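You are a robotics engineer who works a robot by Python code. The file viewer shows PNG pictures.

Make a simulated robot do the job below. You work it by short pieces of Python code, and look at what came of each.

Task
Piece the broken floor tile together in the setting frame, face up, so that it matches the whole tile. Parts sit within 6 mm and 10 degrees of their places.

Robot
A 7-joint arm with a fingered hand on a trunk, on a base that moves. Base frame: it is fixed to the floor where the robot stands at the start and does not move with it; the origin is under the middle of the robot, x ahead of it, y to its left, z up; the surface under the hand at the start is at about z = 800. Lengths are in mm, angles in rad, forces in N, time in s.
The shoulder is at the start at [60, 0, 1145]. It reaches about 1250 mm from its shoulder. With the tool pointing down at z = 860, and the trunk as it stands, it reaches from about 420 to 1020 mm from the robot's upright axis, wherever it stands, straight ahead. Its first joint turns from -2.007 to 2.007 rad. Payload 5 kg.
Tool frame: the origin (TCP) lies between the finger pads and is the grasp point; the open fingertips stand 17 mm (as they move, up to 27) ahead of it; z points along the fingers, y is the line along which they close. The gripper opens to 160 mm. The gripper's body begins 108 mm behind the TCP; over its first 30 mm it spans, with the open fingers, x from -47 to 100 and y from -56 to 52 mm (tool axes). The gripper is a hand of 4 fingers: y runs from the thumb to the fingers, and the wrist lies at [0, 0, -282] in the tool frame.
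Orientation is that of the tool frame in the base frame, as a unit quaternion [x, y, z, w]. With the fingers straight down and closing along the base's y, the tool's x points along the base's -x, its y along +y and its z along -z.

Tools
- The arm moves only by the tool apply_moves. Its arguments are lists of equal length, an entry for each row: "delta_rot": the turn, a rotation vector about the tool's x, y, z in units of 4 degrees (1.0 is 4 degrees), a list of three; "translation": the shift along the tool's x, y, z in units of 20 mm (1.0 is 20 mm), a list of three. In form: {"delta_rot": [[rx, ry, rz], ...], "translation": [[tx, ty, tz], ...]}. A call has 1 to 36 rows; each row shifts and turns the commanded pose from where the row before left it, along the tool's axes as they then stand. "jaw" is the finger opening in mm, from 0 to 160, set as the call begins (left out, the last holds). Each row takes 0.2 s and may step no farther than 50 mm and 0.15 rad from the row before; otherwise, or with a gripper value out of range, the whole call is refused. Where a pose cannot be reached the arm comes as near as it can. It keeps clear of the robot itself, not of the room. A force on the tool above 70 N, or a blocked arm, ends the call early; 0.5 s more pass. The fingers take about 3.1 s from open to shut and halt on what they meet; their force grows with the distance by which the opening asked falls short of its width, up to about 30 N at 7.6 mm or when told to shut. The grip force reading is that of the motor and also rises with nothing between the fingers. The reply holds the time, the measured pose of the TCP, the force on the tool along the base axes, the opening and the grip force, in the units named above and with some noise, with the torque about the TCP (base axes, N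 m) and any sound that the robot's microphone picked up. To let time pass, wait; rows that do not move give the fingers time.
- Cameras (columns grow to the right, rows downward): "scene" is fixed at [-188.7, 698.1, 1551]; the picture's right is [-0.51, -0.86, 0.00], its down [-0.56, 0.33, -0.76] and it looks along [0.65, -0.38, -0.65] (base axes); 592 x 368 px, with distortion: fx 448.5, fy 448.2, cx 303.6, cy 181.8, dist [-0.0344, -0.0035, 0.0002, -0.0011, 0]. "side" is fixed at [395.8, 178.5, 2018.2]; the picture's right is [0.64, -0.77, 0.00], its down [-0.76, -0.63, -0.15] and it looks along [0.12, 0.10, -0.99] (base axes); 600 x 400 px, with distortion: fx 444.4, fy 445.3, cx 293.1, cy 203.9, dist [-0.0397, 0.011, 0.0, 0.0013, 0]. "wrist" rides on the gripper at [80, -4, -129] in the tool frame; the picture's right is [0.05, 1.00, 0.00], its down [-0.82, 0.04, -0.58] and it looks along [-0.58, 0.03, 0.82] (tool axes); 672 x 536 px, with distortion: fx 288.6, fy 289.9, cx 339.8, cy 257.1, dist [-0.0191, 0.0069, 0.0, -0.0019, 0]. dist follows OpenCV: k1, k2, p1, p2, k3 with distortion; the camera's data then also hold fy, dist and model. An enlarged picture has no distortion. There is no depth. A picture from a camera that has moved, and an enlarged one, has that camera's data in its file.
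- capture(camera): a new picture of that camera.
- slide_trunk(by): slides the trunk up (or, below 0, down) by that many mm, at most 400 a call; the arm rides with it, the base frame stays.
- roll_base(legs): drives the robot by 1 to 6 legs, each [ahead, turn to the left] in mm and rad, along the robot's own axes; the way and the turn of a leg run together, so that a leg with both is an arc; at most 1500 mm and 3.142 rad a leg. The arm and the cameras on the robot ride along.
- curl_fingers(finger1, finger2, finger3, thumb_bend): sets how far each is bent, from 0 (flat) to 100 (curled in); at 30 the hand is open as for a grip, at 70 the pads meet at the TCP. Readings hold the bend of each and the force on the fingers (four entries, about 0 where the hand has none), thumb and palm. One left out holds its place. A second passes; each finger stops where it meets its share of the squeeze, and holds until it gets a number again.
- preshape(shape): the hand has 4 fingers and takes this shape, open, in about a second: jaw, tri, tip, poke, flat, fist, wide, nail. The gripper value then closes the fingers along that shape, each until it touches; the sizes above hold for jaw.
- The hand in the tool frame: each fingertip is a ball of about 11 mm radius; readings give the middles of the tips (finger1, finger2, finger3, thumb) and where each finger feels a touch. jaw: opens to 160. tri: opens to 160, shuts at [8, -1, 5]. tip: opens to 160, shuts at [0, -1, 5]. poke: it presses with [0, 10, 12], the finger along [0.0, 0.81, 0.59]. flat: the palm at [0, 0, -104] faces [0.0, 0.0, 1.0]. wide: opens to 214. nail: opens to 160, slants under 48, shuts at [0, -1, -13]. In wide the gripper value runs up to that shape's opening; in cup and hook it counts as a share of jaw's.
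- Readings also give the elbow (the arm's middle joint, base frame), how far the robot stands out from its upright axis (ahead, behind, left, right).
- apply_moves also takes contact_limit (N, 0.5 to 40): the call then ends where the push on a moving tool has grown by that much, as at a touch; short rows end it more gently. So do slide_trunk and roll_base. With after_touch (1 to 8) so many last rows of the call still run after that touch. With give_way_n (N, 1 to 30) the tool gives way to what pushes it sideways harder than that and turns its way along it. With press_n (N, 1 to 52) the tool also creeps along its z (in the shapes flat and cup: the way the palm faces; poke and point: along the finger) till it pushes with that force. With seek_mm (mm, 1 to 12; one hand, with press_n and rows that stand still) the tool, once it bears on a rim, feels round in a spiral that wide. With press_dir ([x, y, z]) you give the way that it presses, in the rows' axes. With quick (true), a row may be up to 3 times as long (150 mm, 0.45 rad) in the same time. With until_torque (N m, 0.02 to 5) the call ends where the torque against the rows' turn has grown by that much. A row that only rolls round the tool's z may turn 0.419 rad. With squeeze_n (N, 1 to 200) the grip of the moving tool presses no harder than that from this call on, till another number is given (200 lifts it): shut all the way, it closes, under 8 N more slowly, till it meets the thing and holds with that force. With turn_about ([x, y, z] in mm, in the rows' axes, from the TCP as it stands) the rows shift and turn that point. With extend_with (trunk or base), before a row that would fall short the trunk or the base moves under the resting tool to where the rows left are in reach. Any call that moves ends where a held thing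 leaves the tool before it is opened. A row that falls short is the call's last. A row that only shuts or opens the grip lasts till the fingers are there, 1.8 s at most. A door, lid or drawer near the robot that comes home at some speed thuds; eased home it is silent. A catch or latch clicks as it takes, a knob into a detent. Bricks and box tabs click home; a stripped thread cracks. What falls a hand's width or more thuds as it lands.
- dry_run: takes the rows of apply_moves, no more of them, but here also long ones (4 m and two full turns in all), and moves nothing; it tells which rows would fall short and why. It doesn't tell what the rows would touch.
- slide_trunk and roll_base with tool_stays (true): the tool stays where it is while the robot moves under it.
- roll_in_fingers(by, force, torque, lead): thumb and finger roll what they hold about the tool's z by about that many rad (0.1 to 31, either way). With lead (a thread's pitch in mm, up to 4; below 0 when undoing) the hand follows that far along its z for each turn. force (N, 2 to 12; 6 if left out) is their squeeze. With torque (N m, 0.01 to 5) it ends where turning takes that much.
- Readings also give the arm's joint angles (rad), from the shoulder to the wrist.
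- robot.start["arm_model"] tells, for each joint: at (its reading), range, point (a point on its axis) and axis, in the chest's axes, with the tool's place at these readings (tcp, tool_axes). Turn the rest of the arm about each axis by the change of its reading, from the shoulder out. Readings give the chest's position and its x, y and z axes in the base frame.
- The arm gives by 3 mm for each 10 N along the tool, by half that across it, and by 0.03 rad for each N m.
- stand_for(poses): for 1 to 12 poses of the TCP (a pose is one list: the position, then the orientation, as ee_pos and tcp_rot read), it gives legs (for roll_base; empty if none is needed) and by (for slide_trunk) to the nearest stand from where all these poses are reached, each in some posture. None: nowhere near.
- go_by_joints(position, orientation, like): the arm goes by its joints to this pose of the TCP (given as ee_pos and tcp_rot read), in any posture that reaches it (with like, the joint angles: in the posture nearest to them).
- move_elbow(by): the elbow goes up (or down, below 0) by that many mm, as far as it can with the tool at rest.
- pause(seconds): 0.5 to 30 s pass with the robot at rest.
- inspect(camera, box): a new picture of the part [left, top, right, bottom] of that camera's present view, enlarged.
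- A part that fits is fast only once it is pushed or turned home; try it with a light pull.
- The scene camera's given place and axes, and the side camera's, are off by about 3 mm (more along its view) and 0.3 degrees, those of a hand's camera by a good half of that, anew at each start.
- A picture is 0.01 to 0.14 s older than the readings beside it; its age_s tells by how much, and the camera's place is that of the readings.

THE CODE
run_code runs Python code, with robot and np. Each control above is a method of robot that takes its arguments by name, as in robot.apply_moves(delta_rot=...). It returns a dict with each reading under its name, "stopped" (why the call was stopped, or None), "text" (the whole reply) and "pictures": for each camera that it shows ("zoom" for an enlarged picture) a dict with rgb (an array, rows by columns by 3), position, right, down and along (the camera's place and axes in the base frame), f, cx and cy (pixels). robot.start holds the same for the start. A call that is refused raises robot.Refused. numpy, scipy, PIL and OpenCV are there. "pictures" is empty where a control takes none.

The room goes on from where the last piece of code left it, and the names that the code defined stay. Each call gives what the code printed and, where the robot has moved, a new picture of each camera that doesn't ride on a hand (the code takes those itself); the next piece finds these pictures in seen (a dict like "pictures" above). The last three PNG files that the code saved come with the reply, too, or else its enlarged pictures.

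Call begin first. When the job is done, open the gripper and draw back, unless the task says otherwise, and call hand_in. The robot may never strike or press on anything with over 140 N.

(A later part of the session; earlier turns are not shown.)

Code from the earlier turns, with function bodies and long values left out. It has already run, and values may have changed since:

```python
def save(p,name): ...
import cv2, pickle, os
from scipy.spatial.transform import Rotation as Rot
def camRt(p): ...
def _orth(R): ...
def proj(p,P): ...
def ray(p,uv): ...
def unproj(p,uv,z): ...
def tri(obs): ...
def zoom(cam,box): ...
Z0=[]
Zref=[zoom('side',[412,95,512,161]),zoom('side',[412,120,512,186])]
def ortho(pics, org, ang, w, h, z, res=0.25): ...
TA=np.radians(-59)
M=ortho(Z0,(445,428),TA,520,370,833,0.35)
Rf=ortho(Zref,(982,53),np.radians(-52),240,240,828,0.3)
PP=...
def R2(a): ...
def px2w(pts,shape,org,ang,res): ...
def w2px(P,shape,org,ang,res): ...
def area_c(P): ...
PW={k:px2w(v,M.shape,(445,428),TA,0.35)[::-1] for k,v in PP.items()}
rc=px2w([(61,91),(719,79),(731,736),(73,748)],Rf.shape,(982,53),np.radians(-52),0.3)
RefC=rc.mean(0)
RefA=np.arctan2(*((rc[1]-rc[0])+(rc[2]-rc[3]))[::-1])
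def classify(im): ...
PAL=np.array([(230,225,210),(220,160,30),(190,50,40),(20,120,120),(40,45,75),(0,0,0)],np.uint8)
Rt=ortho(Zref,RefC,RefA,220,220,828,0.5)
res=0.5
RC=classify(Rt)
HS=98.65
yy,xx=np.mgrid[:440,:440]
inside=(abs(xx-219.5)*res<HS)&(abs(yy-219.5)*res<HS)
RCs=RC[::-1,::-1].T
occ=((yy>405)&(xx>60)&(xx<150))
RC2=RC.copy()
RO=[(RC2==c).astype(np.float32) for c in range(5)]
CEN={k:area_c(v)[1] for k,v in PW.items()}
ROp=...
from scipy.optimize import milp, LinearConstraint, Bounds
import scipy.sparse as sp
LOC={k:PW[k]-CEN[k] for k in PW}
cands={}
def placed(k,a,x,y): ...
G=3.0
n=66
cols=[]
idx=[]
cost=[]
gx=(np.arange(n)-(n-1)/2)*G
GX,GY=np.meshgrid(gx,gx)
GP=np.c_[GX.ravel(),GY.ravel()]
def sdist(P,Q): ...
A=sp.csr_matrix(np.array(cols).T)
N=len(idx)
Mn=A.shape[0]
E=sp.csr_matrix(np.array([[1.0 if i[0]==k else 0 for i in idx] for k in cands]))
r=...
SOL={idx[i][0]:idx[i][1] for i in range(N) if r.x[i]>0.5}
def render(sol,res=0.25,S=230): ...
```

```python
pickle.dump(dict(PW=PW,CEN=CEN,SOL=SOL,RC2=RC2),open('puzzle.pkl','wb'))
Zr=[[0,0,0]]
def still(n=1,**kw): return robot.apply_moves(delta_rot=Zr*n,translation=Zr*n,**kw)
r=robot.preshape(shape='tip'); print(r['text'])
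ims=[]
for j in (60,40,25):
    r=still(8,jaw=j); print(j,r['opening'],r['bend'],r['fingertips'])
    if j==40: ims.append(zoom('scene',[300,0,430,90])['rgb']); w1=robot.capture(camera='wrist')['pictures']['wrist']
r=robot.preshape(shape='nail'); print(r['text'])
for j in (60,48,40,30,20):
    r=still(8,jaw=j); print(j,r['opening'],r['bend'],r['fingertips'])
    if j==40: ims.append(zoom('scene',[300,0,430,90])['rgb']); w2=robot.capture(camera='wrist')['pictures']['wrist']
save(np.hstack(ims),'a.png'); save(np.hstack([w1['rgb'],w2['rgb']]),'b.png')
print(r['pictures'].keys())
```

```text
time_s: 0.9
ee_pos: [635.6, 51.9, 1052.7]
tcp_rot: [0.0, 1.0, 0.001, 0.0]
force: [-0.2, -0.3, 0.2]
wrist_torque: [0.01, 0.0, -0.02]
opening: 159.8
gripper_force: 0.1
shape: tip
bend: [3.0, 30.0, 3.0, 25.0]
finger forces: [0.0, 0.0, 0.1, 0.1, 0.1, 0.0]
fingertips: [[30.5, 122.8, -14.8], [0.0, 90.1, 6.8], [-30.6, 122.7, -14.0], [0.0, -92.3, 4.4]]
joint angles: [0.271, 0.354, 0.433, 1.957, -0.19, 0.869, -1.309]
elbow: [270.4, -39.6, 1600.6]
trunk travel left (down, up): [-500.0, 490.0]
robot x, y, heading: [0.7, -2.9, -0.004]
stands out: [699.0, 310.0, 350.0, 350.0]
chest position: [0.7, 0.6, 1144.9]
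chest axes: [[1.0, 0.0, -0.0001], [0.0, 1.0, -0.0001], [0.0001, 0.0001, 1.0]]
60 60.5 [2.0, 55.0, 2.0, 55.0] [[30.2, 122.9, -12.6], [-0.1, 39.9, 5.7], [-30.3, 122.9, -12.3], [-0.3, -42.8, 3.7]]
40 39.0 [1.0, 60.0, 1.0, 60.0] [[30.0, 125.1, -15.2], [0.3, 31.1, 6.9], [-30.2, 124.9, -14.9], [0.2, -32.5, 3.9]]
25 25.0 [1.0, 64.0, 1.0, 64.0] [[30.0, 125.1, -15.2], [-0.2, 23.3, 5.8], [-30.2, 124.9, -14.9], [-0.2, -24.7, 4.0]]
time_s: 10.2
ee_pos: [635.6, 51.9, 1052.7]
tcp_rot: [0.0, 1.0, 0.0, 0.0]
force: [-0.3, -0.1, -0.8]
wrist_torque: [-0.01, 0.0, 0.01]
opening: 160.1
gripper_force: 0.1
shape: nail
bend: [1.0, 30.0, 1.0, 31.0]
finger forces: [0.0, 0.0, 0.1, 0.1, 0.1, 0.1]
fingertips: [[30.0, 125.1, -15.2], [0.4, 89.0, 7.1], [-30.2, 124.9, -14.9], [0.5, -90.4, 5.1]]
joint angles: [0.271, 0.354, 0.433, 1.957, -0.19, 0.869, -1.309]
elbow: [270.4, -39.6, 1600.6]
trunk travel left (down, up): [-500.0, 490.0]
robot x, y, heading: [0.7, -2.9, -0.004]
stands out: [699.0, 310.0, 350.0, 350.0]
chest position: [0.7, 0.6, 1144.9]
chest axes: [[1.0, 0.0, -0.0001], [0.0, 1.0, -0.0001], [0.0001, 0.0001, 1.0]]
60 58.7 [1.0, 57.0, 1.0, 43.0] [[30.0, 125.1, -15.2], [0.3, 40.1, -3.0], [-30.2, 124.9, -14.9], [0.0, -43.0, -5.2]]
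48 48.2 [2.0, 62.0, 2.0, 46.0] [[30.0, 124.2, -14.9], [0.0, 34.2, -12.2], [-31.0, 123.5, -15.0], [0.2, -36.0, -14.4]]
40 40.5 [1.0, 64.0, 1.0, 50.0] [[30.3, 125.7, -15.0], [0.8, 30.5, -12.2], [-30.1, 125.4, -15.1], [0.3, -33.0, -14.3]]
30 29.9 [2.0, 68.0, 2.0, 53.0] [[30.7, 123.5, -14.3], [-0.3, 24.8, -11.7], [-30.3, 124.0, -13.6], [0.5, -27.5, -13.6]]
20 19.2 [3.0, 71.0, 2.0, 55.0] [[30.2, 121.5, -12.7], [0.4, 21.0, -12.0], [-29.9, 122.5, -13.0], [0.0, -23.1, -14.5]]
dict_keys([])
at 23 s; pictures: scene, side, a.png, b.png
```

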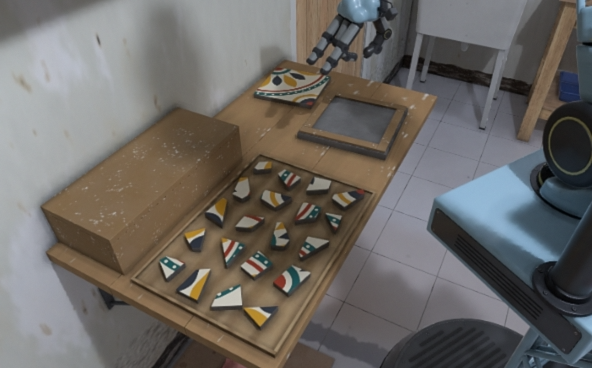

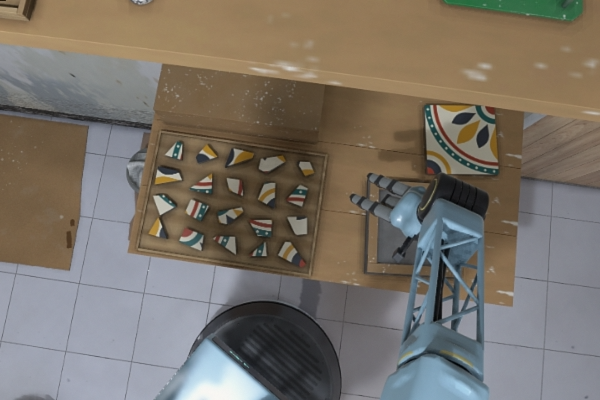

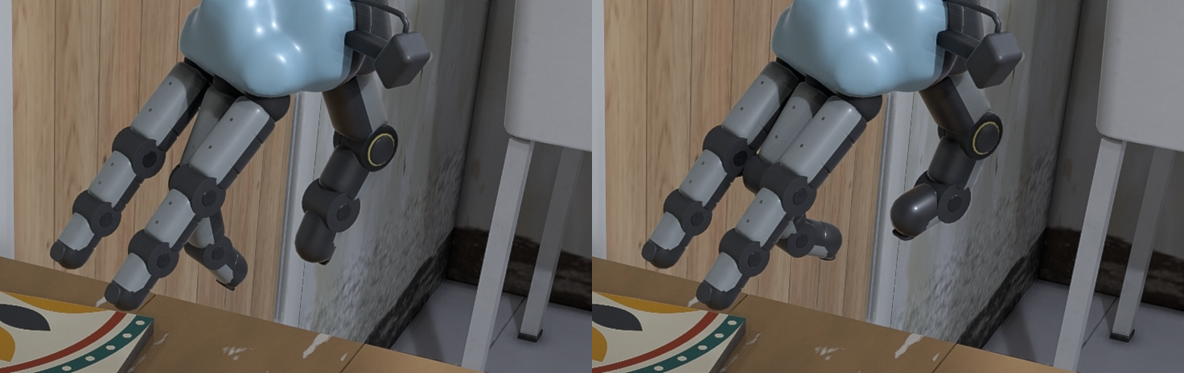

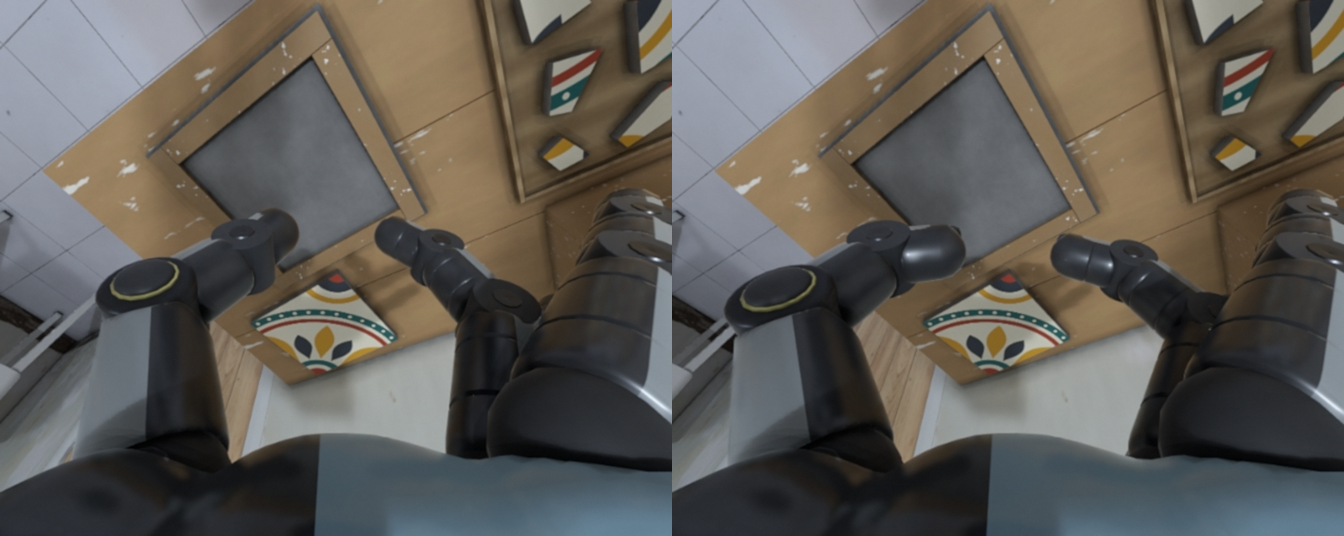

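```python
r=robot.preshape(shape='tip'); r=still(6,jaw=100)
D0=np.diag([-1.,1,-1])
def Rdown(psi): return Rot.from_euler('z',psi,degrees=True).as_matrix()@D0
ST={}
def upd(r):
    ST['p']=np.array(r['ee_pos'],float); ST['R']=Rot.from_quat(r['tcp_rot']).as_matrix(); ST['r']=r; return r
upd(r)
CMD={'p':np.array([635.5,51.8,1052.7]),'R':D0.copy()}
def yaw_of(R): 
    y=R[:,1]; return np.degrees(np.arctan2(y[1],y[0]))-90
def rows_for(wps,p,R,step=40,rstep=0.13):
    T=[];W=[]
    for (p1,R1) in wps:
        p1=np.asarray(p1,float); w=Rot.from_matrix(R.T@R1).as_rotvec()
        n=max(1,int(np.ceil(max(np.linalg.norm(p1-p)/step,np.linalg.norm(w)/rstep)-1e-9)))
        d=(p1-p)/n; dR=Rot.from_rotvec(w/n).as_matrix()
        for i in range(n):
            T.append((R.T@d/20).tolist()); W.append((np.degrees(w/n)/4).tolist()); R=R@dR
        p=p1
    return W,T,p,R
def brief(r): return dict(p=r['ee_pos'],yaw=round(float((yaw_of(Rot.from_quat(r['tcp_rot']).as_matrix())+180)%360-180),1),F=r['force'],op=r['opening'],g=r['gripper_force'],st=r['stopped'])
def go(wps,step=40,rstep=0.13,tail=0,**kw):
    W,T,p,R=rows_for(wps,CMD['p'],CMD['R'],step,rstep)
    W+=Zr*tail;T+=Zr*tail
    for i in range(0,len(W),36):
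        r=upd(robot.apply_moves(delta_rot=W[i:i+36],translation=T[i:i+36],**kw))
        if r['stopped']:
            CMD['p']=ST['p'].copy();CMD['R']=ST['R'].copy(); return r
    CMD['p']=p;CMD['R']=R
    return r
W,T,_,_=rows_for([((480,380,1050),Rdown(31))],CMD['p'],CMD['R'])
print(robot.dry_run(delta_rot=W,translation=T))
r=go([((480,380,1050),Rdown(31))]); print(r['text'])
ZF=[zoom('side',[362,170,462,236]),zoom('side',[362,215,462,281]),zoom('side',[412,120,512,186]),zoom('side',[412,95,512,161])]
save(ortho(ZF[:2],(700,0),np.radians(-53),340,340,835,0.35),'a.png')
```

```text
{'stopped': None, 'text': 'every row is in reach\nfingertips at the last pose, as now bent (base frame): [[393.0, 467.0, 1061.0], [450.0, 431.0, 1044.0], [444.0, 499.0, 1062.0], [513.0, 326.0, 1046.0]]', 'every row is in reach': '', 'fingertips at the last pose, as now bent (base frame)': [[393.0, 467.0, 1061.0], [450.0, 431.0, 1044.0], [444.0, 499.0, 1062.0], [513.0, 326.0, 1046.0]], 'pictures': {}}
time_s: 29.9
ee_pos: [481.3, 380.7, 1049.8]
tcp_rot: [-0.268, 0.963, 0.0, 0.0]
force: [0.0, 0.3, 0.7]
wrist_torque: [-0.03, -0.02, -0.01]
opening: 100.5
gripper_force: 0.0
shape: tip
bend: [2.0, 45.0, 1.0, 45.0]
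finger forces: [0.0, 0.1, 0.1, 0.0, 0.0, 0.0]
fingertips: [[30.0, 123.2, -14.8], [-0.2, 60.2, 6.3], [-30.3, 124.9, -14.8], [0.2, -63.2, 3.8]]
joint angles: [-0.19, 0.377, 0.653, 1.986, -0.297, 0.873, -1.112]
elbow: [266.5, 66.9, 1592.6]
joints allow a turn about the tool's z of: [4.538, -2.618]
trunk travel left (down, up): [-500.0, 490.0]
robot x, y, heading: [0.7, -2.9, -0.004]
stands out: [547.0, 310.0, 520.0, 350.0]
chest position: [0.6, 0.6, 1144.9]
chest axes: [[1.0, -0.0001, 0.0], [0.0001, 1.0, -0.0001], [0.0, 0.0001, 1.0]]
at 30 s; pictures: scene, side, a.png
```

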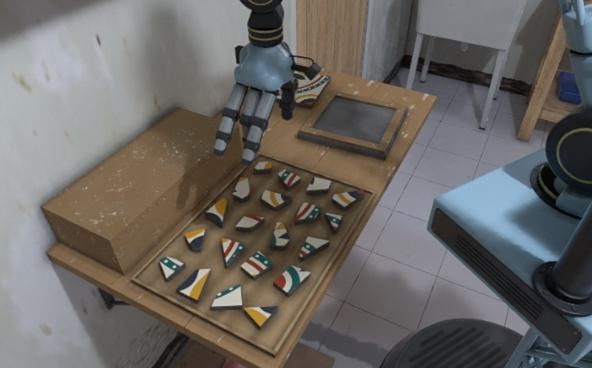

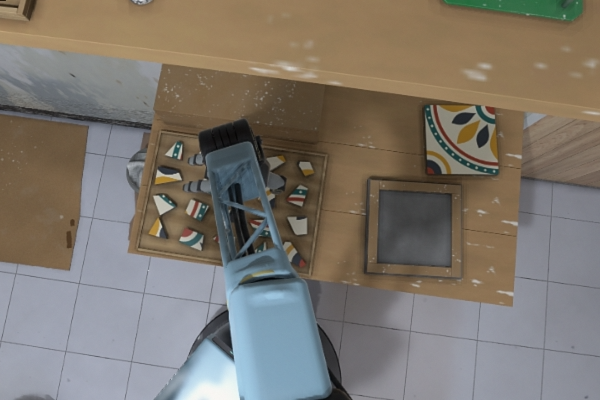

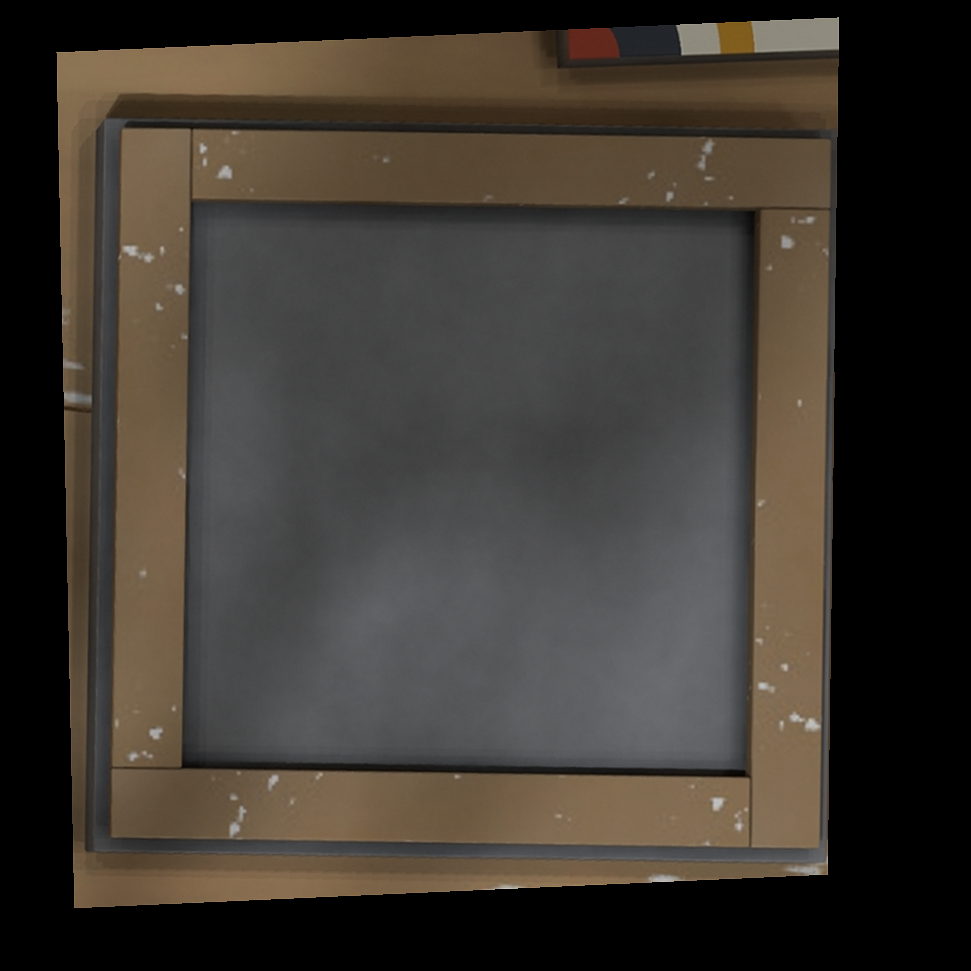

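```python
def cap(cam='wrist'): return robot.capture(camera=cam)['pictures'][cam]
def wzoom(P,w=224,base=None,cam='wrist'):
    if base is None: base=cap(cam)
    H,W=base['rgb'].shape[:2]; h=w*H/W
    u,v=proj(base,P); u=np.clip(u,w/2,W-w/2); v=np.clip(v,h/2,H-h/2)
    return zoom(cam,[u-w/2,v-h/2,u+w/2,v+h/2])
dots_px=[(233,173),(225,243),(527,495),(1245,392),(521,619),(507,689),(964,743),(1035,747),(730,847),(1005,891)]
DOTS=np.c_[px2w(dots_px,M.shape,(445,428),TA,0.35),np.full(10,833.)]
print(DOTS.round(0))
def find_dot(p,X,rad=9):
    res=0.1; im=ortho([p],X[:2],0,2*rad+12,2*rad+12,X[2],res)
    if (im.sum(-1)==0).mean()>0.01: return None
    g=im[...,0].astype(np.float32); g=cv2.GaussianBlur(g,(0,0),1)
    th=(np.percentile(g,8)+np.percentile(g,96))/2
    n,lab,st,ce=cv2.connectedComponentsWithStats((g>th).astype(np.uint8))
    best=None
    for i in range(1,n):
        a=st[i,4]*res*res
        if 30<a<52 and abs(st[i,2]-st[i,3])<8 and st[i,4]/(st[i,2]*st[i,3])>0.72:
            d=np.linalg.norm(ce[i]-(np.array(im.shape[1::-1])-1)/2)*res
            if d<rad and (best is None or d<best[0]): best=(d,ce[i])
    if best is None: return None
    w=px2w(best[1],im.shape,X[:2],0,res); return np.r_[w,X[2]]
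OBS=[]
def survey(tag):
    b=cap(); out=[]
    for i,X in enumerate(DOTS):
        u,v=proj(b,X)
        if 30<u<640 and 30<v<330:
            z=wzoom(X,112,b); f=find_dot(z,X)
            if f is not None: OBS.append((tag,i,z,proj(z,f))); out.append((i,(f-X)[:2].round(1).tolist()))
    print(tag,out); return b
r=go([((420,330,1000),Rdown(31))],tail=2); print(brief(r)); b=survey(0); save(b,'a.png')
r=go([((420,330,920),Rdown(31))],tail=2); print(brief(r)); b=survey(1); save(b,'b.png')
save(OBS[-1][2],'c.png')
```

```text
[[460. 645. 833.]
 [437. 635. 833.]
 [416. 499. 833.]
 [576. 302. 833.]
 [378. 478. 833.]
 [354. 470. 833.]
 [420. 323. 833.]
 [432. 301. 833.]
 [347. 374. 833.]
 [383. 284. 833.]]
{'p': [420.9, 328.4, 999.4], 'yaw': 31.1, 'F': [-0.3, 0.4, -0.2], 'op': 100.5, 'g': 0.1, 'st': None}
0 [(3, [-3.5, -6.0]), (5, [0.7, -8.9]), (6, [-1.4, -5.9]), (7, [-1.4, -5.5]), (8, [0.5, -6.8]), (9, [-0.4, -5.1])]
{'p': [420.0, 329.1, 919.8], 'yaw': 31.1, 'F': [-0.6, 0.2, 0.6], 'op': 100.5, 'g': 0.1, 'st': None}
1 [(3, [-4.3, -5.7]), (6, [-1.4, -5.8]), (7, [-1.5, -5.2]), (8, [0.9, -7.0]), (9, [-0.2, -4.8])]
at 32 s; pictures: scene, side, a.png, b.png, c.png
```

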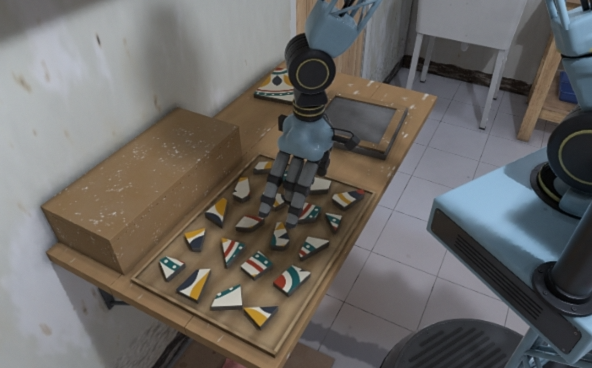

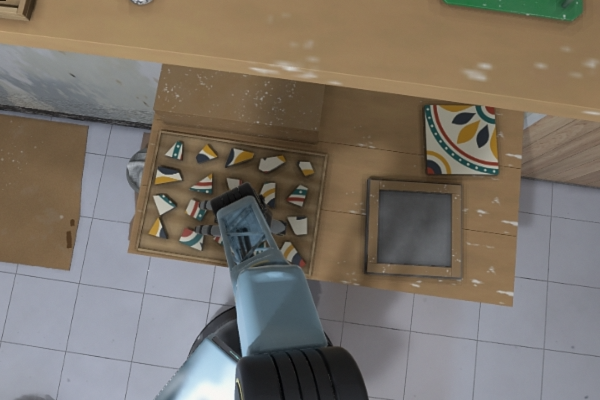

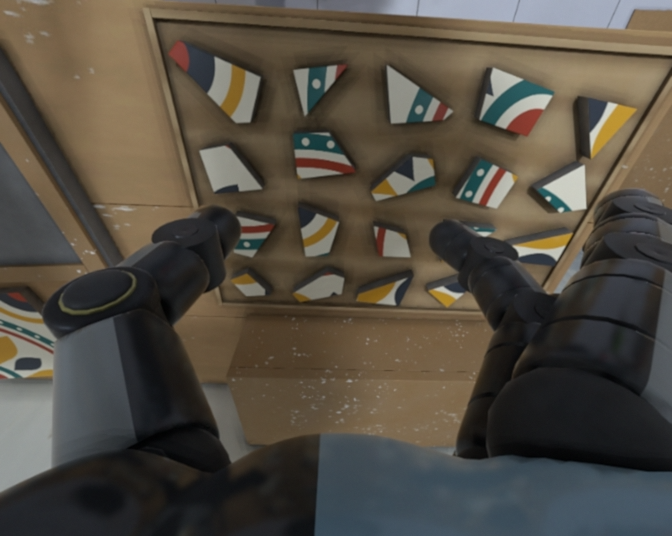

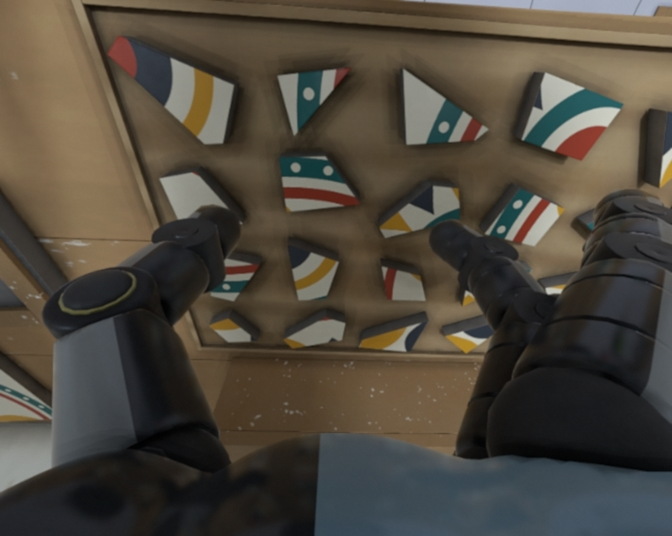

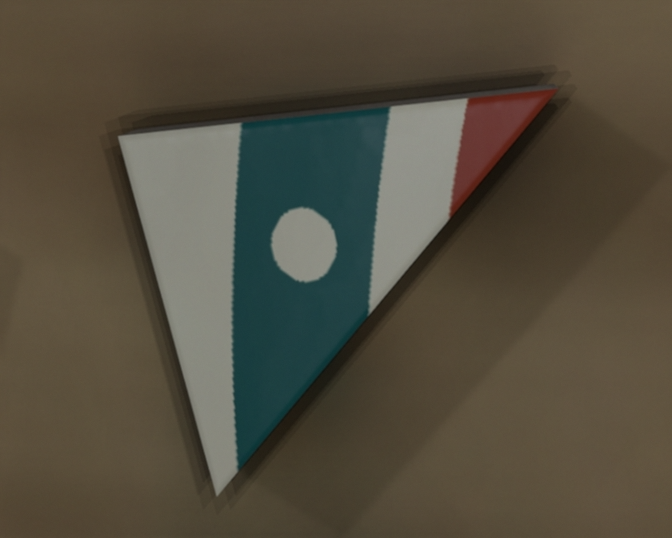

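```python
DOTS[:,:2]+=[-1,-7]
poses=[((410,340,930),-30),((410,350,990),-30),((410,350,990),-100),((410,345,920),-100),((410,345,920),-150),((400,350,1000),-150),
((420,350,1000),-60),((400,420,1000),31),((430,330,990),100),((420,330,920),100),((420,330,920),150),((420,340,990),150),((420,340,990),90),((440,330,960),31)]
for t,(p,y) in enumerate(poses):
    r=go([(p,Rdown(y))],tail=3); print(brief(r),r['joint angles']); 
    if r['stopped']: break
    b=survey(t+2)
```

```text
{'p': [411.7, 340.3, 930.3], 'yaw': -30.0, 'F': [-0.3, -0.1, -0.1], 'op': 100.5, 'g': 0.0, 'st': None} [-0.517, 0.394, 0.286, 2.25, -0.216, 0.52, -0.075]
2 [(2, [-4.2, 0.7]), (4, [-3.1, 1.4]), (6, [-4.6, 5.4]), (7, [-4.7, 6.0]), (8, [-2.6, 4.4]), (9, [-3.4, 6.3])]
{'p': [410.0, 349.8, 991.0], 'yaw': -30.0, 'F': [0.4, -0.3, -1.5], 'op': 100.5, 'g': 0.2, 'st': None} [-0.489, 0.297, 0.332, 2.204, -0.154, 0.66, -0.119]
3 [(2, [-3.0, 2.1]), (3, [-6.1, 6.1]), (4, [-2.1, 2.8]), (6, [-3.6, 6.0]), (7, [-3.6, 6.5]), (8, [-1.8, 5.2]), (9, [-2.6, 6.8])]
{'p': [410.4, 350.3, 989.9], 'yaw': -100.2, 'F': [0.5, 0.0, 0.2], 'op': 100.5, 'g': 0.1, 'st': None} [-0.707, 0.284, 0.086, 2.206, -0.033, 0.651, 0.991]
4 []
{'p': [410.0, 346.1, 919.6], 'yaw': -100.1, 'F': [0.9, 0.1, -0.1], 'op': 100.5, 'g': 0.1, 'st': None} [-0.714, 0.405, 0.072, 2.244, -0.052, 0.494, 1.002]
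5 [(8, [2.4, 8.5])]
{'p': [411.0, 345.0, 919.2], 'yaw': -150.2, 'F': [-0.5, 0.1, 0.2], 'op': 100.5, 'g': 0.0, 'st': None} [-0.911, 0.407, -0.155, 2.246, 0.133, 0.494, 1.702]
6 [(2, [4.6, 4.5]), (4, [5.7, 5.3]), (5, [6.5, 5.7])]
{'p': [400.6, 349.3, 1000.4], 'yaw': -150.1, 'F': [-0.3, -0.4, 0.3], 'op': 100.5, 'g': 0.1, 'st': None} [-0.963, 0.258, -0.185, 2.217, 0.079, 0.668, 1.772]
7 [(2, [3.9, 6.4]), (4, [4.4, 7.0]), (5, [4.8, 7.2])]
{'p': [420.6, 350.1, 1000.5], 'yaw': -60.3, 'F': [0.3, -0.3, -0.6], 'op': 100.5, 'g': 0.0, 'st': None} [-0.67, 0.279, 0.115, 2.183, -0.054, 0.681, 0.302]
8 [(6, [-2.7, 7.3]), (7, [-2.8, 7.7]), (8, [-0.7, 6.4]), (9, [-1.6, 8.1])]
{'p': [400.5, 420.1, 1000.3], 'yaw': 31.1, 'F': [-0.6, 0.8, 0.3], 'op': 100.5, 'g': 0.1, 'st': None} [-0.485, 0.368, 0.475, 2.093, -0.25, 0.728, -0.995]
9 [(0, [0.4, -3.8]), (2, [0.5, -0.8]), (3, [-2.0, 2.6]), (4, [1.3, -0.2]), (5, [1.7, 0.1]), (6, [-0.2, 2.7]), (7, [-0.2, 3.2]), (8, [1.5, 2.1]), (9, [0.8, 3.5])]
{'p': [429.8, 330.2, 988.5], 'yaw': 99.8, 'F': [0.0, -0.5, 0.6], 'op': 100.5, 'g': 0.1, 'st': None} [-0.098, 0.367, 0.724, 2.204, -0.375, 0.691, -2.232]
10 [(2, [4.7, 0.9]), (3, [2.5, 3.9]), (4, [5.3, 1.4]), (5, [5.8, 1.4]), (6, [4.2, 3.7]), (7, [4.3, 4.1]), (8, [5.7, 3.0]), (9, [5.2, 4.3])]
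{'p': [421.1, 329.8, 919.1], 'yaw': 99.7, 'F': [0.1, -0.6, -0.4], 'op': 100.5, 'g': 0.0, 'st': None} [-0.206, 0.475, 0.618, 2.251, -0.52, 0.553, -2.089]
11 [(2, [6.2, -3.4]), (3, [1.6, 2.2]), (4, [7.3, -2.7]), (5, [8.1, -2.5]), (6, [5.4, 1.8]), (7, [5.2, 2.5]), (8, [8.1, 0.4]), (9, [6.8, 3.0])]
{'p': [419.8, 329.9, 918.4], 'yaw': 150.2, 'F': [-0.5, -0.3, -0.1], 'op': 100.5, 'g': 0.0, 'st': None} [-0.035, 0.553, 0.836, 2.251, -0.726, 0.63, -2.779]
12 [(0, [5.3, -0.9]), (5, [7.0, 2.1]), (6, [5.2, 5.1]), (7, [5.2, 5.7]), (8, [7.1, 4.1]), (9, [6.5, 6.0])]
{'p': [421.2, 341.0, 989.6], 'yaw': 150.1, 'F': [0.2, 0.0, -0.5], 'op': 100.5, 'g': 0.0, 'st': None} [0.141, 0.508, 1.077, 2.203, -0.644, 0.796, -2.827]
13 [(0, [5.9, 1.3]), (1, [6.0, 1.5]), (4, [6.6, 3.6]), (5, [7.1, 3.7]), (6, [5.3, 6.2]), (7, [5.3, 6.7]), (8, [7.1, 5.5])]
{'p': [420.8, 340.2, 988.9], 'yaw': 90.0, 'F': [0.9, -0.1, -0.6], 'op': 100.5, 'g': 0.1, 'st': None} [-0.042, 0.394, 0.829, 2.206, -0.443, 0.712, -1.967]
14 [(2, [4.4, -1.4]), (3, [0.7, 2.5]), (4, [5.3, -0.8]), (5, [5.8, -0.5]), (6, [3.4, 2.5]), (7, [3.4, 3.1]), (8, [5.5, 1.7]), (9, [4.5, 3.5])]
{'p': [441.8, 329.5, 960.8], 'yaw': 31.0, 'F': [-0.2, 0.6, -0.6], 'op': 100.5, 'g': 0.0, 'st': None} [-0.253, 0.393, 0.532, 2.199, -0.335, 0.627, -1.087]
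15 [(3, [-1.7, 1.8]), (4, [2.2, -2.4]), (5, [2.8, -2.1]), (6, [0.7, 1.5]), (7, [0.7, 2.1]), (8, [2.7, 0.4]), (9, [1.9, 2.4])]
at 62 s; pictures: scene, side, 199_zoom.png, 200_zoom.png, 201_zoom.png
```

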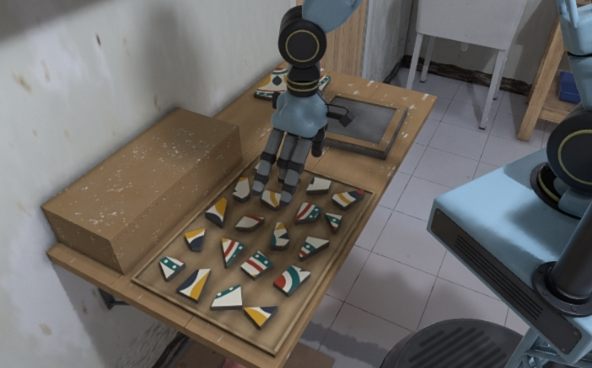

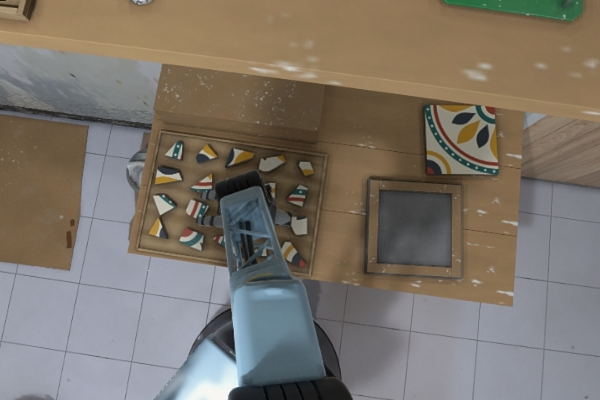

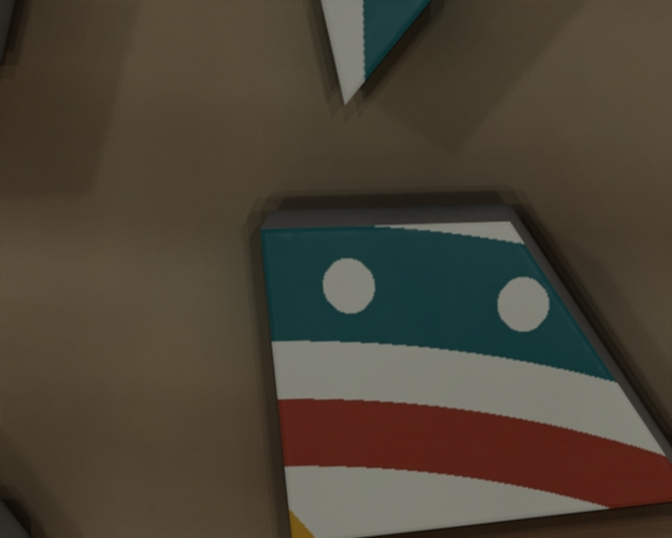

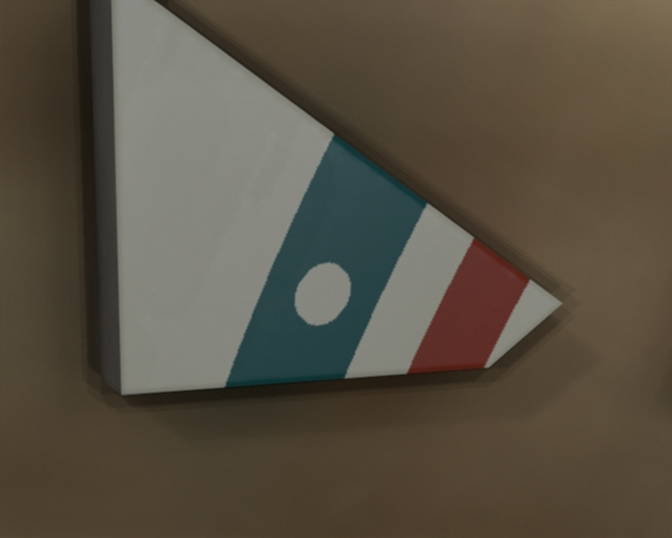

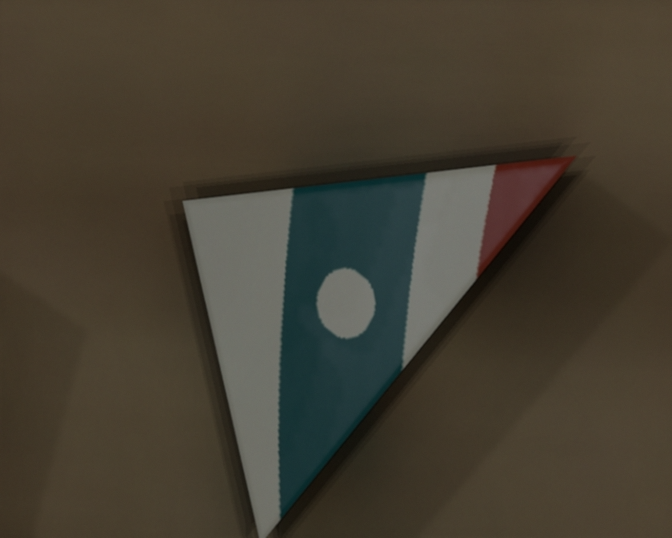

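```python
from scipy.optimize import least_squares
def corr(p,c):
    R,C=camRt(p); R=_orth(R)
    Rn=Rot.from_rotvec(c[:3]).as_matrix()@R; q=dict(p)
    q['right'],q['down'],q['along']=Rn; q['position']=C+R.T@c[3:6]
    return q
ids=sorted(set(o[1] for o in OBS))
def resid(x,full=False):
    c=x[:6]; z=x[6]; P={i:np.r_[x[7+2*j:9+2*j],z] for j,i in enumerate(ids)}
    out=[]
    for t,i,p,uv in OBS:
        out.append((unproj(corr(p,c),uv,z)-P[i])[:2])
    out=np.array(out)
    if full: return out,P
    return np.r_[out.ravel(),c[3:6]/2*0.1]
x0=np.r_[np.zeros(6),833,np.concatenate([DOTS[i,:2] for i in ids])]
s=least_squares(resid,x0,x_scale=np.r_[[.001]*3,np.ones(len(x0)-3)])
o,P=resid(s.x,True); print(np.degrees(s.x[:3]),s.x[3:7],o.std(0))
for t in sorted(set(q[0] for q in OBS)):
    m=[j for j,q in enumerate(OBS) if q[0]==t]; print(t,len(m),o[m].mean(0).round(2),o[m].std(0).round(2))
print({i:(P[i][:2]-DOTS[i,:2]+[-1,-7]).round(1) for i in ids})
```

```text
[-0.24217545 -0.15237284 -0.07572089] [  1.70958665   9.92191708  -8.68744759 839.58447949] [0.64146442 0.55914542]
0 6 [-0.28 -0.39] [0.14 0.16]
1 5 [ 0.59 -0.08] [0.1  0.13]
2 6 [-0.94 -0.02] [0.11 0.17]
3 7 [-0.48  0.87] [0.16 0.07]
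5 1 [ 0.95 -0.78] [0. 0.]
6 3 [ 0.61 -0.78] [0.09 0.08]
7 3 [0.63 0.19] [0.13 0.06]
8 4 [0.18 0.03] [0.07 0.08]
9 9 [ 0.26 -0.44] [0.12 0.18]
10 8 [-0.52  1.08] [0.39 0.26]
11 8 [ 1.03 -0.46] [0.18 0.46]
12 6 [-0.88 -0.4 ] [0.18 0.39]
13 7 [-0.08 -0.03] [0.15 0.17]
14 8 [-0.41 -0.02] [0.17 0.26]
15 7 [0.71 0.14] [0.17 0.06]
{0: array([ 1.2, -2. ]), 1: array([ 1.2, -1.7]), 2: array([ 0.9, -2. ]), 3: array([ 0.9, -1.8]), 4: array([ 1. , -1.8]), 5: array([ 1.1, -1.9]), 6: array([ 0.2, -1.7]), 7: array([ 0.4, -1.6]), 8: array([ 0.6, -1.5]), 9: array([ 0.5, -1.7])}
at 62 s; pictures: none, as the robot has not moved
```

```python
tags=sorted(set(q[0] for q in OBS))
def corr2(p,c,d):
    q=corr(p,c); R,C=camRt(q)
    R=R@Rot.from_rotvec(d[:3]).as_matrix().T
    q['right'],q['down'],q['along']=R; q['position']=C+d[3:]
    return q
nP=7+2*len(ids)
def resid2(x,full=False):
    c=x[:6]; z=x[6]; P={i:np.r_[x[7+2*j:9+2*j],z] for j,i in enumerate(ids)}
    D=x[nP:].reshape(-1,6); out=[]
    for t,i,p,uv in OBS:
        out.append((unproj(corr2(p,c,D[tags.index(t)]),uv,z)-P[i])[:2])
    out=np.array(out)
    if full: return out,P,D
    return np.r_[out.ravel()/0.1,c[3:6]/1.5,c[:3]/0.004,(D[:,:3]/0.002).ravel(),(D[:,3:]/0.5).ravel()]
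x0=np.r_[np.zeros(6),828,s.x[7:],np.zeros(6*len(tags))]
s2=least_squares(resid2,x0,x_scale=np.r_[[.001]*3,np.ones(nP-3),([.001]*3+[1]*3)*len(tags)])
o,P,D=resid2(s2.x,True); print(np.degrees(s2.x[:3]),s2.x[3:7],o.std(0))
for t,d in zip(tags,D): print(t,(d[:3]*1000).round(1),d[3:].round(2))
CAL=s2.x[:6].copy(); ZT=s2.x[6]
print({i:(P[i][:2]-DOTS[i,:2]+[-1,-7]).round(1) for i in ids})
for _ in range(4):
    b=cap(); print(b['position'],b['along'],b['right'])
```

```text
[-0.04046492 -0.1436528  -0.07536112] [  1.54851608   1.55470387   1.0540958  826.42972189] [0.02480732 0.01948441]
0 [ 0.5 -0.6  0.6] [0.08 0.17 0.03]
1 [0.3 0.6 0.2] [-0.16  0.11 -0.22]
2 [ 0.3 -2.3 -0.7] [ 0.87 -0.01 -0.4 ]
3 [-0.8 -0.2  0. ] [ 0.57 -0.51  0.07]
5 [ 0.8  1.1 -0.5] [-0.31  0.24  0.05]
6 [0.7 1.4 0.1] [-0.15  0.05  0.41]
7 [-0.4  0.9  0.7] [-0.31 -0.02 -0.32]
8 [-0.2 -0.2  0.5] [0.   0.22 0.56]
9 [ 1.  -0.   0.6] [-0.31  0.23 -0.06]
10 [-1.7 -0.3 -1.1] [ 0.2  -0.51 -0.87]
11 [-0.4  1.1  0.2] [-0.67 -0.06  0.67]
12 [-0.6 -1.4 -0.9] [ 0.2   0.51 -0.62]
13 [-0.8 -0.1  0.1] [ 0.16  0.09 -0.12]
14 [-0.3 -1.3  1.2] [ 0.17 -0.39  0.7 ]
15 [ 0.2  1.  -0.9] [-0.35 -0.11  0.11]
{0: array([ 1.9, -1. ]), 1: array([ 1.6, -1. ]), 2: array([ 1. , -1.7]), 3: array([ 1.5, -2.2]), 4: array([ 0.9, -1.5]), 5: array([ 0.9, -1.4]), 6: array([ 0.4, -1.9]), 7: array([ 0.6, -1.9]), 8: array([ 0.6, -1.6]), 9: array([ 0.6, -2. ])}
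[ 374.7  285.  1088.4] [ 0.4777  0.3223 -0.8173] [-5.593e-01  8.290e-01  1.000e-04]
[ 374.7  285.  1088.4] [ 0.4777  0.3223 -0.8173] [-5.593e-01  8.290e-01  1.000e-04]
[ 374.7  285.  1088.4] [ 0.4777  0.3223 -0.8173] [-5.593e-01  8.290e-01  1.000e-04]
[ 374.7  285.  1088.4] [ 0.4777  0.3223 -0.8173] [-5.593e-01  8.290e-01  1.000e-04]
at 62 s; pictures: none, as the robot has not moved
```

```python
X=P[6]
for i in range(5):
    r=upd(robot.pause(seconds=0.5)); z=wzoom(X,112); f=find_dot(corr(z,CAL),X); print(r['ee_pos'],z['position'],z['along'],(f-X).round(2),proj(corr(z,CAL),f).round(1),z['cx'],z['cy'])
print('small moves')
p0=CMD['p'].copy()
for d in [(0,0,0),(0.5,0,0),(1,0,0),(2,0,0),(1,0,0),(0,0,0),(0,1,0),(0,2,0),(0,0,0),(0,0,-10),(0,0,-20),(0,0,0)]:
    r=go([(p0+d,Rdown(31))],tail=2); z=wzoom(X,112); f=find_dot(corr(z,CAL),X); print(d,(np.array(r['ee_pos'])-p0).round(1),(f-X).round(2),z['along'])
```

```text
[441.7, 329.4, 960.8] [ 374.7  284.9 1088.4] [ 0.4774  0.3228 -0.8173] [0.56 0.16 0.  ] [320.  265.7] 309.4 987.7
[441.7, 329.4, 960.8] [ 374.7  284.9 1088.4] [ 0.4773  0.3228 -0.8173] [0.6  0.18 0.  ] [319.9 263.1] 309.3 988.4
[441.7, 329.4, 960.8] [ 374.7  284.9 1088.4] [ 0.4773  0.3228 -0.8173] [0.6  0.17 0.  ] [319.9 263.1] 309.3 988.4
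[441.7, 329.4, 960.8] [ 374.7  284.9 1088.4] [ 0.4773  0.3228 -0.8173] [0.59 0.18 0.  ] [320. 263.] 309.3 988.4
[441.7, 329.4, 960.8] [ 374.7  284.9 1088.4] [ 0.4773  0.3228 -0.8173] [0.59 0.18 0.  ] [320. 263.] 309.3 988.4
small moves
(0, 0, 0) [ 1.7 -0.6  0.8] [0.58 0.16 0.  ] [ 0.4773  0.3228 -0.8173]
(0.5, 0, 0) [ 1.8 -0.4  0.6] [0.46 0.15 0.  ] [ 0.4773  0.3228 -0.8173]
(1, 0, 0) [ 1.2 -0.8 -0.3] [1.08 0.09 0.  ] [ 0.4775  0.3226 -0.8174]
(2, 0, 0) [ 1.2 -0.8 -0.3] [1.09 0.16 0.  ] [ 0.4775  0.3227 -0.8173]
(1, 0, 0) [ 1.3 -0.8 -0.3] [1.09 0.15 0.  ] [ 0.4776  0.3227 -0.8173]
(0, 0, 0) [-0.6  0.5 -0.1] [0.84 0.46 0.  ] [ 0.4788  0.3226 -0.8166]
(0, 1, 0) [-0.3  0.7 -0.3] [0.89 0.5  0.  ] [ 0.4785  0.3226 -0.8167]
(0, 2, 0) [0.  2.2 0.8] [0.49 0.71 0.  ] [ 0.477   0.3231 -0.8173]
(0, 0, 0) [-0.1 -0.9  0.4] [-1.   -0.25  0.  ] [ 0.4765  0.3227 -0.8178]
(0, 0, -10) [ 0.   0.2 -9. ] [-0.82  1.37  0.  ] [ 0.4768  0.3228 -0.8176]
(0, 0, -20) [  0.6  -1.1 -20.1] [-0.49  1.15  0.  ] [ 0.4771  0.3224 -0.8176]
(0, 0, 0) [ 0.2 -0.7  0.7] [ 0.93 -0.07  0.  ] [ 0.4777  0.3226 -0.8172]
at 73 s; pictures: scene, side, 251_zoom.png, 254_zoom.png, 257_zoom.png
```

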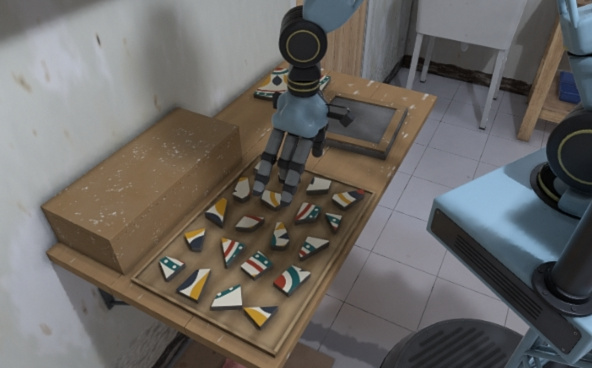

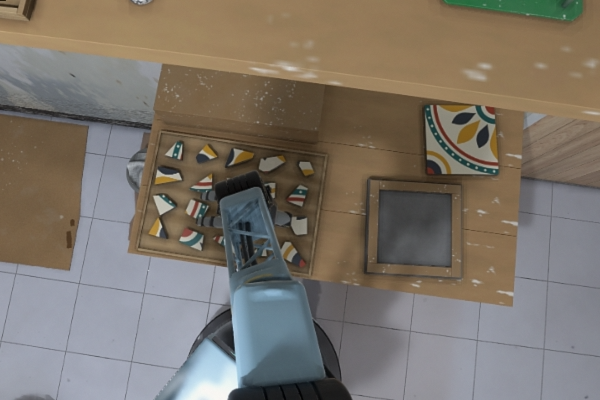

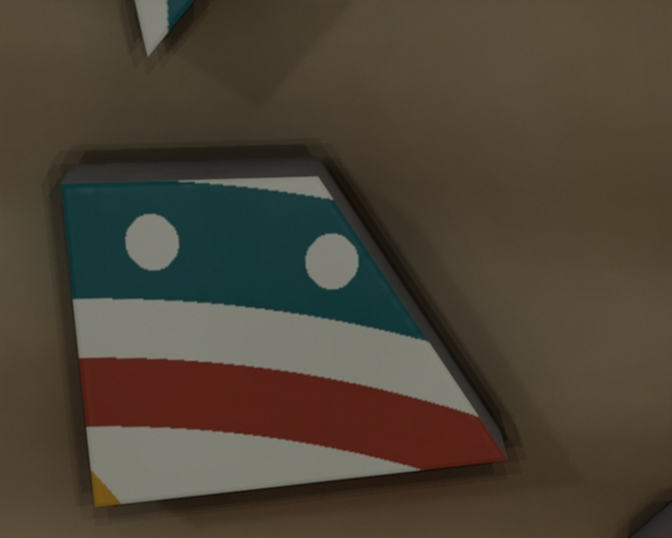

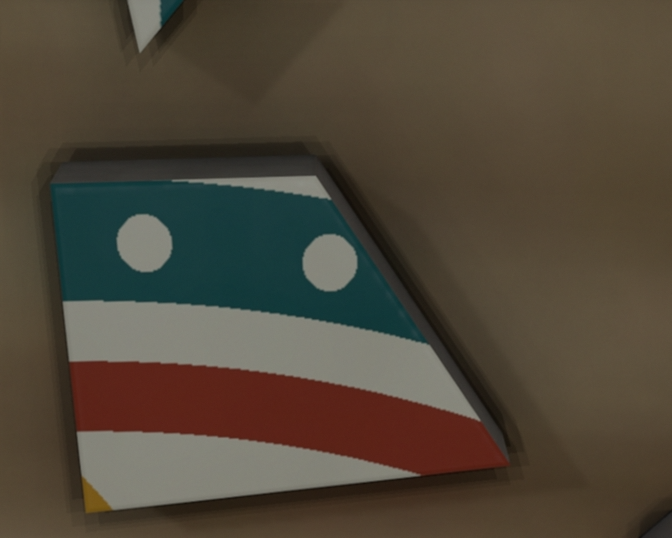

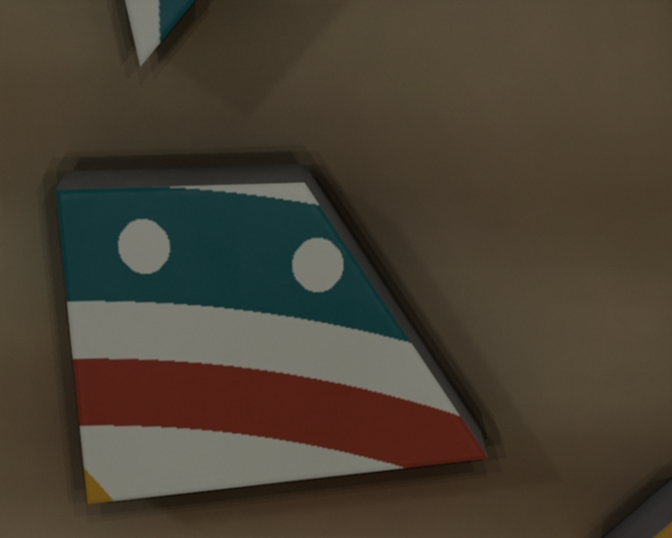

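```python
def trunk(by,**kw):
    p0=ST['p'].copy(); r=upd(robot.slide_trunk(by=float(by),**kw))
    CMD['p']=CMD['p']+[0,0,(ST['p']-p0)[2] if r['stopped'] else by]; return r
for by in (-10,-10,-20,40,-3,-1,4):
    r=trunk(by); z=wzoom(X,112); f=find_dot(corr(z,CAL),X); print(by,(np.array(r['ee_pos'])-p0).round(1),(f-X).round(2),z['along'],r['time_s'])
r=go([(p0,Rdown(31))],tail=2); print(r['ee_pos'],r['chest position'])
SC0=robot.start['pictures']['scene']
b0=unproj(SC0,(123,273),808); print(b0)
for h in (100,120,140): print(h,proj(SC0,b0+[0,0,h]))
U=np.array([np.cos(TA),np.sin(TA)]);V=np.array([-U[1],U[0]])
print('box front v',b0[:2]@V,'u',b0[:2]@U, unproj(SC0,(243,165),808)[:2]@U)
print({k:(round(CEN[k]@U),round(CEN[k]@V)) for k in CEN})
```

```text
-10 [ -0.5  -0.4 -10.2] [-0.32  1.    0.  ] [ 0.4764  0.3235 -0.8176] 73.3
-10 [ -0.8   0.1 -18.7] [-0.62  0.94  0.  ] [ 0.4758  0.3243 -0.8176] 74.1
-20 [ -1.4  -0.3 -39.6] [ 0.92 -0.2   0.  ] [ 0.4783  0.3226 -0.8168] 75.0
40 [-0.6 -0.7  0.5] [-1.46 -0.18  0.  ] [ 0.4769  0.3228 -0.8175] 76.2
-3 [ 0.3  0.3 -3. ] [-1.34 -0.34  0.  ] [ 0.4766  0.3239 -0.8173] 76.9
-1 [ 1.   0.4 -3.5] [-0.29 -1.04  0.  ] [ 0.4754  0.3232 -0.8181] 77.5
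4 [-0.1  0.4  0.6] [0.25 0.35 0.  ] [ 0.478   0.323  -0.8168] 78.3
[439.7, 330.2, 960.9] [-1.1, 0.2, 1145.5]
[495.80369679 727.57965746 808.        ]
100 [109.23689857 240.46571286]
120 [106.23963048 233.35133517]
140 [103.15270856 226.01310968]
box front v 799.7179425729909 u -368.29970950024443 46.854628171545855
{0: (-319, 711), 1: (-235, 714), 2: (-146, 721), 3: (-54, 717), 4: (43, 718), 5: (-330, 640), 6: (-224, 629), 7: (-139, 640), 8: (-48, 631), 9: (34, 638), 10: (-325, 561), 11: (-232, 560), 12: (-143, 558), 13: (-49, 539), 14: (47, 560), 15: (-326, 491), 16: (-230, 480), 17: (-135, 485), 18: (-44, 476), 19: (38, 479)}
at 79 s; pictures: scene, side, 273_zoom.png, 276_zoom.png, 279_zoom.png
```

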